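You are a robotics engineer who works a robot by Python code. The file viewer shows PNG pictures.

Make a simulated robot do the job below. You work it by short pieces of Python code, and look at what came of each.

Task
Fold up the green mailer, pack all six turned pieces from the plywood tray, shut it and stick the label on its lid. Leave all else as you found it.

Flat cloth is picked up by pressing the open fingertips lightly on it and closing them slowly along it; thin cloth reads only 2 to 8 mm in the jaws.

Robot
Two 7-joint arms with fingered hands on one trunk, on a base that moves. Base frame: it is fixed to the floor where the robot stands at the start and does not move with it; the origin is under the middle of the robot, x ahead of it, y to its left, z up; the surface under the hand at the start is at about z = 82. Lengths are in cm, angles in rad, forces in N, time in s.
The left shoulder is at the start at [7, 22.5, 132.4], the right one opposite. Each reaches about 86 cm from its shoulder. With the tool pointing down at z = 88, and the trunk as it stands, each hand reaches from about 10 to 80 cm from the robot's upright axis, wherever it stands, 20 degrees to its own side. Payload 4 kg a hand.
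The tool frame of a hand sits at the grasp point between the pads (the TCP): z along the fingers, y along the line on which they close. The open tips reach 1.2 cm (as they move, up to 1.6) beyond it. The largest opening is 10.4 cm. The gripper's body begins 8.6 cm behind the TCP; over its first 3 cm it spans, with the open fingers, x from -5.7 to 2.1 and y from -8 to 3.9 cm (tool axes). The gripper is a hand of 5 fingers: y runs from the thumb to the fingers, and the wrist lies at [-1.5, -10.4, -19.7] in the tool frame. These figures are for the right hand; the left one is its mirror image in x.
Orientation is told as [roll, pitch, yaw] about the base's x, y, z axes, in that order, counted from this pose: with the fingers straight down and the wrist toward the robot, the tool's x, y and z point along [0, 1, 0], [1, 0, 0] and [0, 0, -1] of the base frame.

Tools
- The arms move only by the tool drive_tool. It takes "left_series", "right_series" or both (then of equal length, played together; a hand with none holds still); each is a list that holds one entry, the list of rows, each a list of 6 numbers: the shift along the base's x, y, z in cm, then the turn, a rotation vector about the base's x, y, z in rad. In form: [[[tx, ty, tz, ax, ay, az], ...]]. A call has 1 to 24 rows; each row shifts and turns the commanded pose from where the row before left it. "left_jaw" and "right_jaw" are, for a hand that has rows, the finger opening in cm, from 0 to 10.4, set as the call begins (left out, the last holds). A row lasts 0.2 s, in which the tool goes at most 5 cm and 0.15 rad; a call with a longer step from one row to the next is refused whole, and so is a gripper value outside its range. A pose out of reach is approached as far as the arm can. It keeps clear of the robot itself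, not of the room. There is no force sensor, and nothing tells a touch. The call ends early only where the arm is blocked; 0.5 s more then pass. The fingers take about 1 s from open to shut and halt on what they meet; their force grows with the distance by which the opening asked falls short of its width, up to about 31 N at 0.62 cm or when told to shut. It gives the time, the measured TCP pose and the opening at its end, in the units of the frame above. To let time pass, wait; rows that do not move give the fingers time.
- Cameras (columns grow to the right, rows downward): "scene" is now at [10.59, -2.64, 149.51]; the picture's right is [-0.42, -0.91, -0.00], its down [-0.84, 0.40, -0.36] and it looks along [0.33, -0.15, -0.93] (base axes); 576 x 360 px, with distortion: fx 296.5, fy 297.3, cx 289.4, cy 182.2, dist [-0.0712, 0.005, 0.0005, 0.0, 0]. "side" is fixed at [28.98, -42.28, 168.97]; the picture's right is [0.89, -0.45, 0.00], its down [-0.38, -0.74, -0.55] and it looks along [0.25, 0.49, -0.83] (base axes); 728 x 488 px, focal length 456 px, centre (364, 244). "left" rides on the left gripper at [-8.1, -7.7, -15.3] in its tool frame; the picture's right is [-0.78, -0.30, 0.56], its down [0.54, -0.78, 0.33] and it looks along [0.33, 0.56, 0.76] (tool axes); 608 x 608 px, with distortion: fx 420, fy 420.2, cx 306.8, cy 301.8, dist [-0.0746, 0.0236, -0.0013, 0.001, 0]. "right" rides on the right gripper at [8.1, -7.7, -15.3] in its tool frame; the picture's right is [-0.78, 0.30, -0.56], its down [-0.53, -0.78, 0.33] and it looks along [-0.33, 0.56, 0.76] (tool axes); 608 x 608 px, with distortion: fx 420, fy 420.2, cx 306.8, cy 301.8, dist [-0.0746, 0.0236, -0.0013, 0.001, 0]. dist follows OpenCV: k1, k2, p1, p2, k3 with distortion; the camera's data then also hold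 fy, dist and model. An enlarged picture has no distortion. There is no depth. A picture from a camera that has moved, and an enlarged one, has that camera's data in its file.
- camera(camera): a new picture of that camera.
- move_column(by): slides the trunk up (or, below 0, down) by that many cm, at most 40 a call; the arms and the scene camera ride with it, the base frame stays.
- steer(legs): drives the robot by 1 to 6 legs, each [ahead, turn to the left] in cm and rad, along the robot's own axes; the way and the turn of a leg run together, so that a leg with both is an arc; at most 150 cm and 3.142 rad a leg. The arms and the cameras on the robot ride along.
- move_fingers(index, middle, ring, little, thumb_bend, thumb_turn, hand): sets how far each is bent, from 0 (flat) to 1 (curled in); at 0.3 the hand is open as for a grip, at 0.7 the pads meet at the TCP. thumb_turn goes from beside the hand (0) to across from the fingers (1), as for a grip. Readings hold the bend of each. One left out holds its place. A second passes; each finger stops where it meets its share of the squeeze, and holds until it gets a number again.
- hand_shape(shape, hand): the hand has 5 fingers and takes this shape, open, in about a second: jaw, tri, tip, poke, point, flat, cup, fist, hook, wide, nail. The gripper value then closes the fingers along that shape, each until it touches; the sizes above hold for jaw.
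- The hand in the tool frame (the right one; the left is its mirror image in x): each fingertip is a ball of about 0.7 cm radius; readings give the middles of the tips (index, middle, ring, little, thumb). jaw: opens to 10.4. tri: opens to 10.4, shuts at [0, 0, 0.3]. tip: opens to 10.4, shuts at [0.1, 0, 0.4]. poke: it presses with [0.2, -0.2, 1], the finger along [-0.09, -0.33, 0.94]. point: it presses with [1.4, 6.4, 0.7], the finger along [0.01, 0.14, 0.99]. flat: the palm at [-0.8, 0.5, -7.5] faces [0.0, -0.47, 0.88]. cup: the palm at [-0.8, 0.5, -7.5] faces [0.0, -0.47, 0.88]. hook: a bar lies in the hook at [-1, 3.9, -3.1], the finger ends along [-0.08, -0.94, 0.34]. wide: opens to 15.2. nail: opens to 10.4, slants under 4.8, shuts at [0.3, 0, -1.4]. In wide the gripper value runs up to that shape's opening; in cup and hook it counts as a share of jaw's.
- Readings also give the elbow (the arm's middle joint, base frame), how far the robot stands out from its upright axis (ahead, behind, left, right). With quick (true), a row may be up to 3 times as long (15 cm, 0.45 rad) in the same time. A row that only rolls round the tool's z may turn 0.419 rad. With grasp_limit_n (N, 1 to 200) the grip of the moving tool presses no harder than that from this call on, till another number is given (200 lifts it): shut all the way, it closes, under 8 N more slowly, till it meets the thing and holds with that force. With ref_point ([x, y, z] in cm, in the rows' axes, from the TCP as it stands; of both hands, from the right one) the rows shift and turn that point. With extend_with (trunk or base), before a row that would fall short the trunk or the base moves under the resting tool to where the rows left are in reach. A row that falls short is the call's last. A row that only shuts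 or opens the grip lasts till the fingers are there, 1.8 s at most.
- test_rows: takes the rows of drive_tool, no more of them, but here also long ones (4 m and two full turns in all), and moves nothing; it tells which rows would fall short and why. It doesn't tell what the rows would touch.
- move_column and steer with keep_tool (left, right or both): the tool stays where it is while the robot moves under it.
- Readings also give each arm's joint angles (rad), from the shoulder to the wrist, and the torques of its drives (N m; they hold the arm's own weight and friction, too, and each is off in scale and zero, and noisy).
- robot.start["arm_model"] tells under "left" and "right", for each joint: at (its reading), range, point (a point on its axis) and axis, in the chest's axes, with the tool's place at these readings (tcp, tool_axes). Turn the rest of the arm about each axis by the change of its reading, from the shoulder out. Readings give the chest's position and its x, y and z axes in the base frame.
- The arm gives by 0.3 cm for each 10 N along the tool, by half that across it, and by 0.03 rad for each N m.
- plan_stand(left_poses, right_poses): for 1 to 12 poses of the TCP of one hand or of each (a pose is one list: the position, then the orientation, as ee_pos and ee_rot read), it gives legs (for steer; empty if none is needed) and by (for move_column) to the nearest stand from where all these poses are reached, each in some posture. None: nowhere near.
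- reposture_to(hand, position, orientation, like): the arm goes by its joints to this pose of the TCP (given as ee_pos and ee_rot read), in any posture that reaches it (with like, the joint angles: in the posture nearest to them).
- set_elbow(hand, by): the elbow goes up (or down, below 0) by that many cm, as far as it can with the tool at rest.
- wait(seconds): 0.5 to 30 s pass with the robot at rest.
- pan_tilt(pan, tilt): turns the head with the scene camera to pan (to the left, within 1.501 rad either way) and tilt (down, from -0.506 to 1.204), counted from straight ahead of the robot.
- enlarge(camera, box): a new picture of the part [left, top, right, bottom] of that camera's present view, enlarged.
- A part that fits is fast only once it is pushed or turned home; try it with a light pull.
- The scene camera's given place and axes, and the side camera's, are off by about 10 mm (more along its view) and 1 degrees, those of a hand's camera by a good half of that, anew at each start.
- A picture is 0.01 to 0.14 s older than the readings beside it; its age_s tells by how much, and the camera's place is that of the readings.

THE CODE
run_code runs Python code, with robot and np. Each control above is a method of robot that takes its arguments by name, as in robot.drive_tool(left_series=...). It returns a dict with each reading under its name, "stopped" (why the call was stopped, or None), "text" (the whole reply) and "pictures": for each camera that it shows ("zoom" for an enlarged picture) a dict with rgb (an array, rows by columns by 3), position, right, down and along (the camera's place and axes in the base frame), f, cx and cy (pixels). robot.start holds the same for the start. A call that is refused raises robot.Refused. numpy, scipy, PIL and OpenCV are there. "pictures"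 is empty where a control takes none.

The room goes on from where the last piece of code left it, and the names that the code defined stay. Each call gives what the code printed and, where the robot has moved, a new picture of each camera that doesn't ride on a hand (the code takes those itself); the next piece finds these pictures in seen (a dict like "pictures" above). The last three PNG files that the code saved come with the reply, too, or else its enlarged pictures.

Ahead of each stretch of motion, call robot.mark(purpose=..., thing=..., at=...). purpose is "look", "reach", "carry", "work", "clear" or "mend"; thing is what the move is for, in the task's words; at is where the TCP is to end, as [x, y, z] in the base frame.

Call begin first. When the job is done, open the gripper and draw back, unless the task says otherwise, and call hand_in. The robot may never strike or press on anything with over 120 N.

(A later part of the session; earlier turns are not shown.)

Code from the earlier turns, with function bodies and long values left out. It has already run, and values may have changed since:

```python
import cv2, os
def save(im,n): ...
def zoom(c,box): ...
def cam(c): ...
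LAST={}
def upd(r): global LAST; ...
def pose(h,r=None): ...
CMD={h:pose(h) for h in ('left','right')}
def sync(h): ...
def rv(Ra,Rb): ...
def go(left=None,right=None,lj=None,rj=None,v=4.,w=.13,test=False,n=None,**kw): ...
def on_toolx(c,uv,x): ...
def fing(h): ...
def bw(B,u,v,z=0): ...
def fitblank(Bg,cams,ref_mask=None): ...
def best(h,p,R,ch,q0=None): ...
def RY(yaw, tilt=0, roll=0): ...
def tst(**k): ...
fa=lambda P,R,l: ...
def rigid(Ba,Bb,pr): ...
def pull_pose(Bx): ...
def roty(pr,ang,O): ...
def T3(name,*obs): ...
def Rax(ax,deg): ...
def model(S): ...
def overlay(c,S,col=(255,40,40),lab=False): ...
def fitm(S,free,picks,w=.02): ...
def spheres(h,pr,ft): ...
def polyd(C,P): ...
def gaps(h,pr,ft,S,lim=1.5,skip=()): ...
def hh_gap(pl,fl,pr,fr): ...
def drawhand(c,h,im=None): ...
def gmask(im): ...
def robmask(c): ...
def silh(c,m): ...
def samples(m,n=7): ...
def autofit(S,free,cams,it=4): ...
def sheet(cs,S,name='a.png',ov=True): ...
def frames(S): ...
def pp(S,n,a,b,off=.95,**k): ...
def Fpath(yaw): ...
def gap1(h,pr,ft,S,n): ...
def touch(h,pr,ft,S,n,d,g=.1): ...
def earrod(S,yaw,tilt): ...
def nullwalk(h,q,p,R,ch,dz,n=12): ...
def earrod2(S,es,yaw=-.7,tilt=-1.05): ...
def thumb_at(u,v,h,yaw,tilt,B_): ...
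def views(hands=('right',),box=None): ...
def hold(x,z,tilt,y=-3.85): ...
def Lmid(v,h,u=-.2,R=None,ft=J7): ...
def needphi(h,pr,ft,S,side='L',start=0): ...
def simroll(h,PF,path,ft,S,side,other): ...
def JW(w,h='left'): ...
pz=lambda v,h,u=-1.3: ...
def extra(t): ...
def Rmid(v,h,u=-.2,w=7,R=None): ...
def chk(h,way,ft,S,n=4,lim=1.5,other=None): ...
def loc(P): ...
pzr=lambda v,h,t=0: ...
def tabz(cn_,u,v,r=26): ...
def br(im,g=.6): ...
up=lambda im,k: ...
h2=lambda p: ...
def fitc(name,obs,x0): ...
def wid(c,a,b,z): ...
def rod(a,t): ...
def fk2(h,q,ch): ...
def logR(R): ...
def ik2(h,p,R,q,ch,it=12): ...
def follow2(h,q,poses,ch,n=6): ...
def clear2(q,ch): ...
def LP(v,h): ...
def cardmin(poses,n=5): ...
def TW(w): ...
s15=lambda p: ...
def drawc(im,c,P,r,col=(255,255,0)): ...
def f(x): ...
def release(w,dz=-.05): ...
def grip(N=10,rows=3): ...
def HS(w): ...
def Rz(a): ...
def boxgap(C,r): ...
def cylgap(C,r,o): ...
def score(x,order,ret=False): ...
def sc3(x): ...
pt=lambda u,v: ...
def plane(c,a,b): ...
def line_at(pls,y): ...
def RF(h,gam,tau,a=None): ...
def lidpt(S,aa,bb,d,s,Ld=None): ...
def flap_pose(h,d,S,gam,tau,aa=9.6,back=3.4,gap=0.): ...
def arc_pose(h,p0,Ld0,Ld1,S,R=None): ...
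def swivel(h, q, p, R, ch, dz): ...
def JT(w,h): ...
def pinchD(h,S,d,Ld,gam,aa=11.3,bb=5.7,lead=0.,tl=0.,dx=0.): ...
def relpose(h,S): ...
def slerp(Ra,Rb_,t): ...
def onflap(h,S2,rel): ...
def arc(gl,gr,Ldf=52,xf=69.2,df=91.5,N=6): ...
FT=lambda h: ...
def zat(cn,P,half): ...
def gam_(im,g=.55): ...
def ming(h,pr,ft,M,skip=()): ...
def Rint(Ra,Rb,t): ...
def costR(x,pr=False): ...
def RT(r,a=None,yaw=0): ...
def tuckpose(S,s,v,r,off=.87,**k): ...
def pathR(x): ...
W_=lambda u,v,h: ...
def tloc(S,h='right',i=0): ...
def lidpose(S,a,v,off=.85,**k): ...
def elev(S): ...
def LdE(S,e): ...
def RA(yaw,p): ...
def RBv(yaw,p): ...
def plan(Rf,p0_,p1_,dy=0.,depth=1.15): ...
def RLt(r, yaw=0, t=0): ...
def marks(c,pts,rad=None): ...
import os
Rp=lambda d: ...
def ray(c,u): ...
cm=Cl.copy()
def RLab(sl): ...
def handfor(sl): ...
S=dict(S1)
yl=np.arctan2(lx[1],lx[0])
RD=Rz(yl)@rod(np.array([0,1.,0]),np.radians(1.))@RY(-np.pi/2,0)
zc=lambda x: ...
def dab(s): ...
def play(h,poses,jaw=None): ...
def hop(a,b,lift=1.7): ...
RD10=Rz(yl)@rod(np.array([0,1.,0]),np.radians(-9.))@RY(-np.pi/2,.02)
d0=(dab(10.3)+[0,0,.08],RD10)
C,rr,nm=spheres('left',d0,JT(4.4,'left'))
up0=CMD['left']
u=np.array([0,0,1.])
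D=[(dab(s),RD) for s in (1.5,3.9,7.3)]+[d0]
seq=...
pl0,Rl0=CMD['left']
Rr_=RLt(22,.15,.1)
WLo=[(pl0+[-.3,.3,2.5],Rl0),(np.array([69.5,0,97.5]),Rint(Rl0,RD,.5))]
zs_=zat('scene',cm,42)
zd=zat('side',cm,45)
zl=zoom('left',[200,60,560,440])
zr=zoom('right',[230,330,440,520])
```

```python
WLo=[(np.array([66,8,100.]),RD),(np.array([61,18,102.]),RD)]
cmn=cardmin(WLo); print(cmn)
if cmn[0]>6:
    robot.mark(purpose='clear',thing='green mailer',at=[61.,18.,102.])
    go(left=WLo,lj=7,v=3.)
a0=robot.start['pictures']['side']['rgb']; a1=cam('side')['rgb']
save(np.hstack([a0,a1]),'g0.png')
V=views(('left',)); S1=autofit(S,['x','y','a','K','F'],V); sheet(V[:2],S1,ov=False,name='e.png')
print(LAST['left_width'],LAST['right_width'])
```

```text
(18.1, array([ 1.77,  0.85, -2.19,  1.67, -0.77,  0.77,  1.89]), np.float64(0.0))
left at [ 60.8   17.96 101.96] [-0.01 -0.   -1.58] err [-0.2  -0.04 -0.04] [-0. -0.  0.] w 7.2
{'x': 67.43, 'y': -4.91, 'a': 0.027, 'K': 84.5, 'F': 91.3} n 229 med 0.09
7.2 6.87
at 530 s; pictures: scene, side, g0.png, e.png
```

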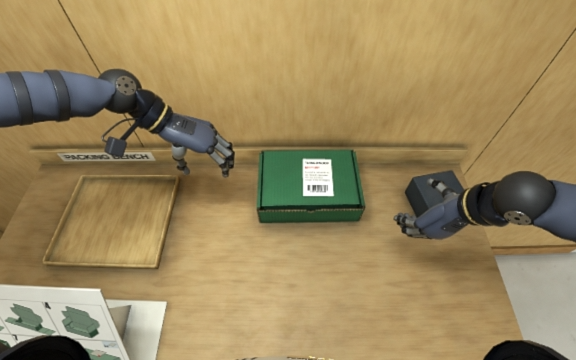

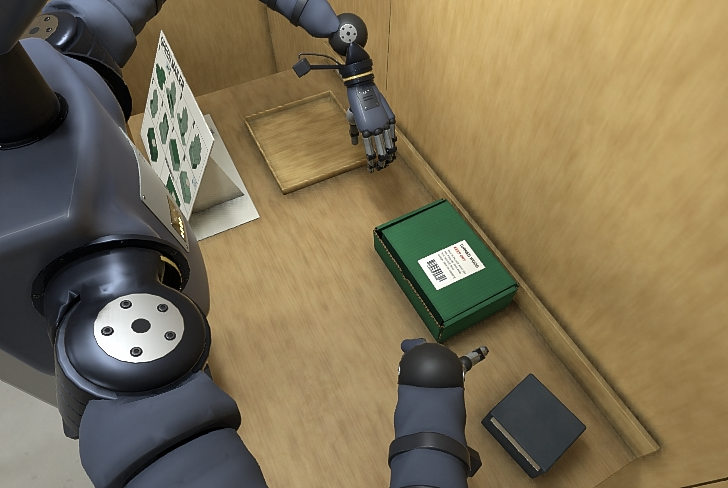

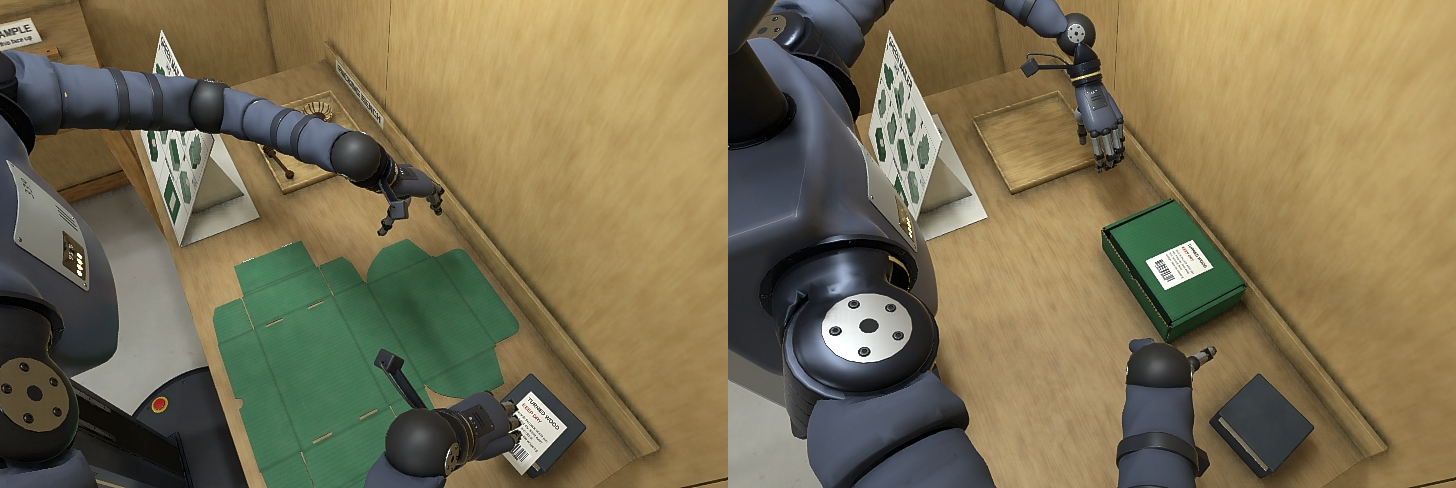

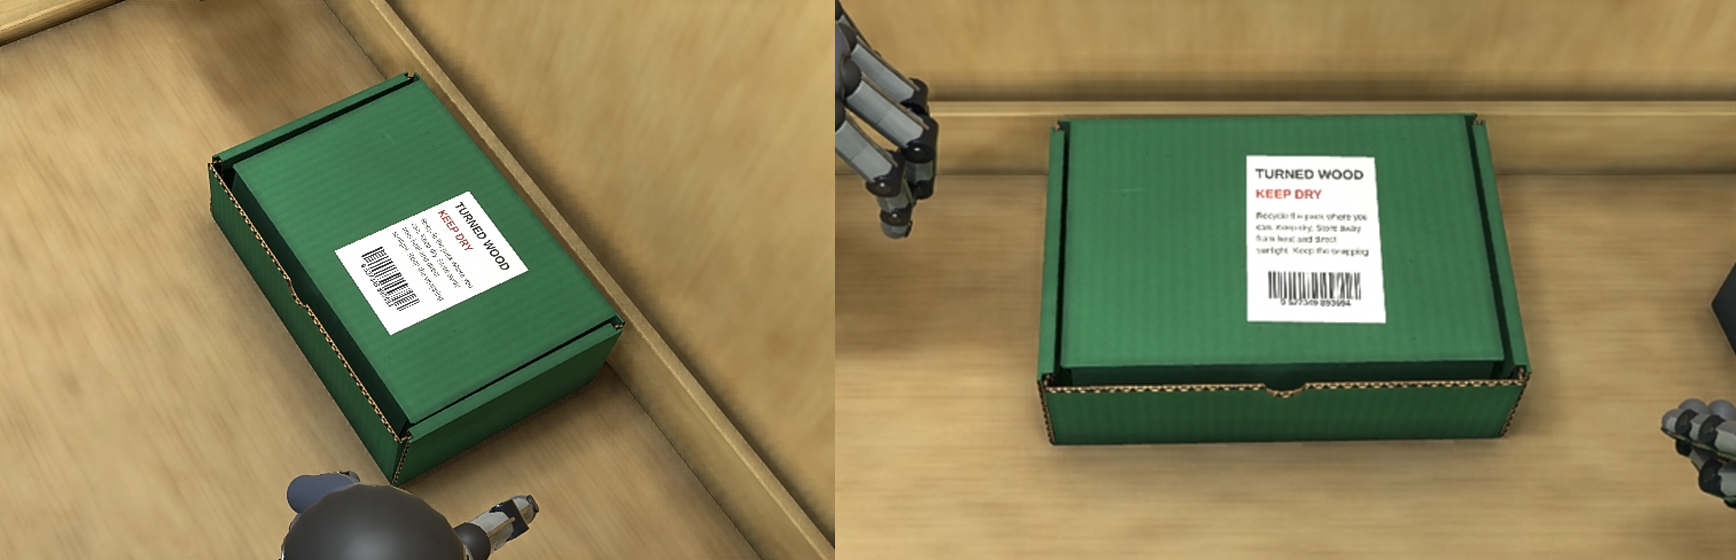

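```python
save(cv2.resize(a0[:200,:200],(800,800),interpolation=cv2.INTER_CUBIC),'g0.png')
save(cv2.resize(robot.start['pictures']['scene']['rgb'],(1152,720),interpolation=cv2.INTER_CUBIC),'g1.png')
fs=sorted(os.listdir('.')); print(len(fs),[f for f in fs if not f[0].isdigit()][:60])
```

```text
20 ['.link', '.mark', '.new', '.shown', 'a.png', 'b.png', 'c.png', 'd.png', 'e.png', 'f.png', 'g0.png', 'g1.png', 'g2.png', 'h_a.png', 'h_e.png', 'left.png', 'now.json', 'pics', 'printed.txt', 'right.png']
at 530 s; pictures: g0.png, g1.png
```

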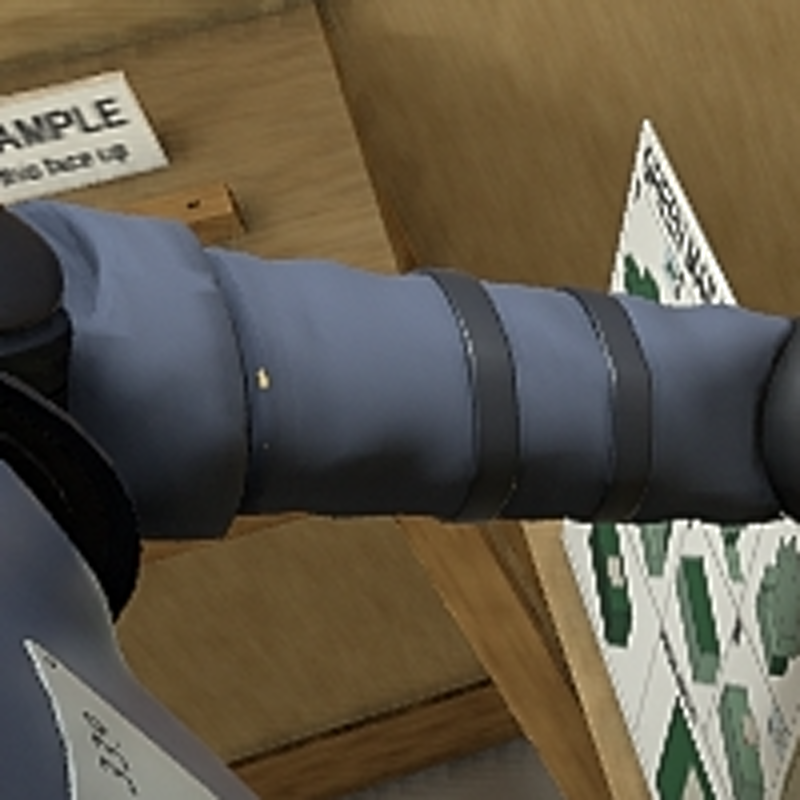

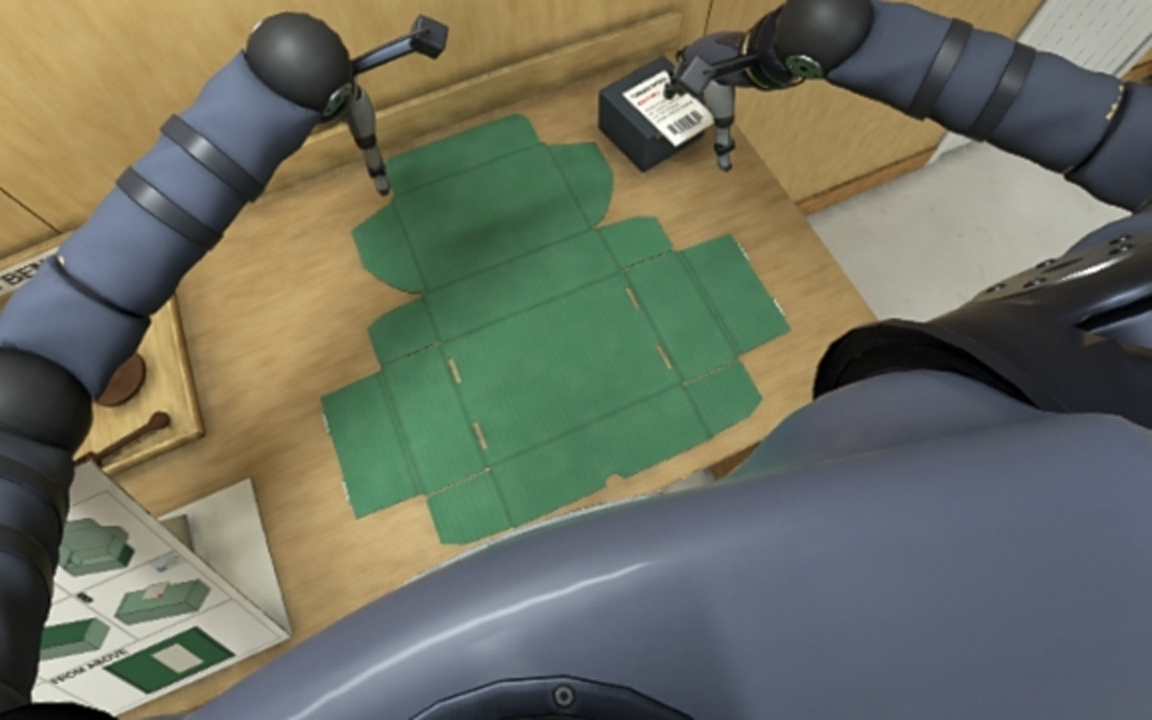

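Request:
hand_in()

```text
Handed in.
```

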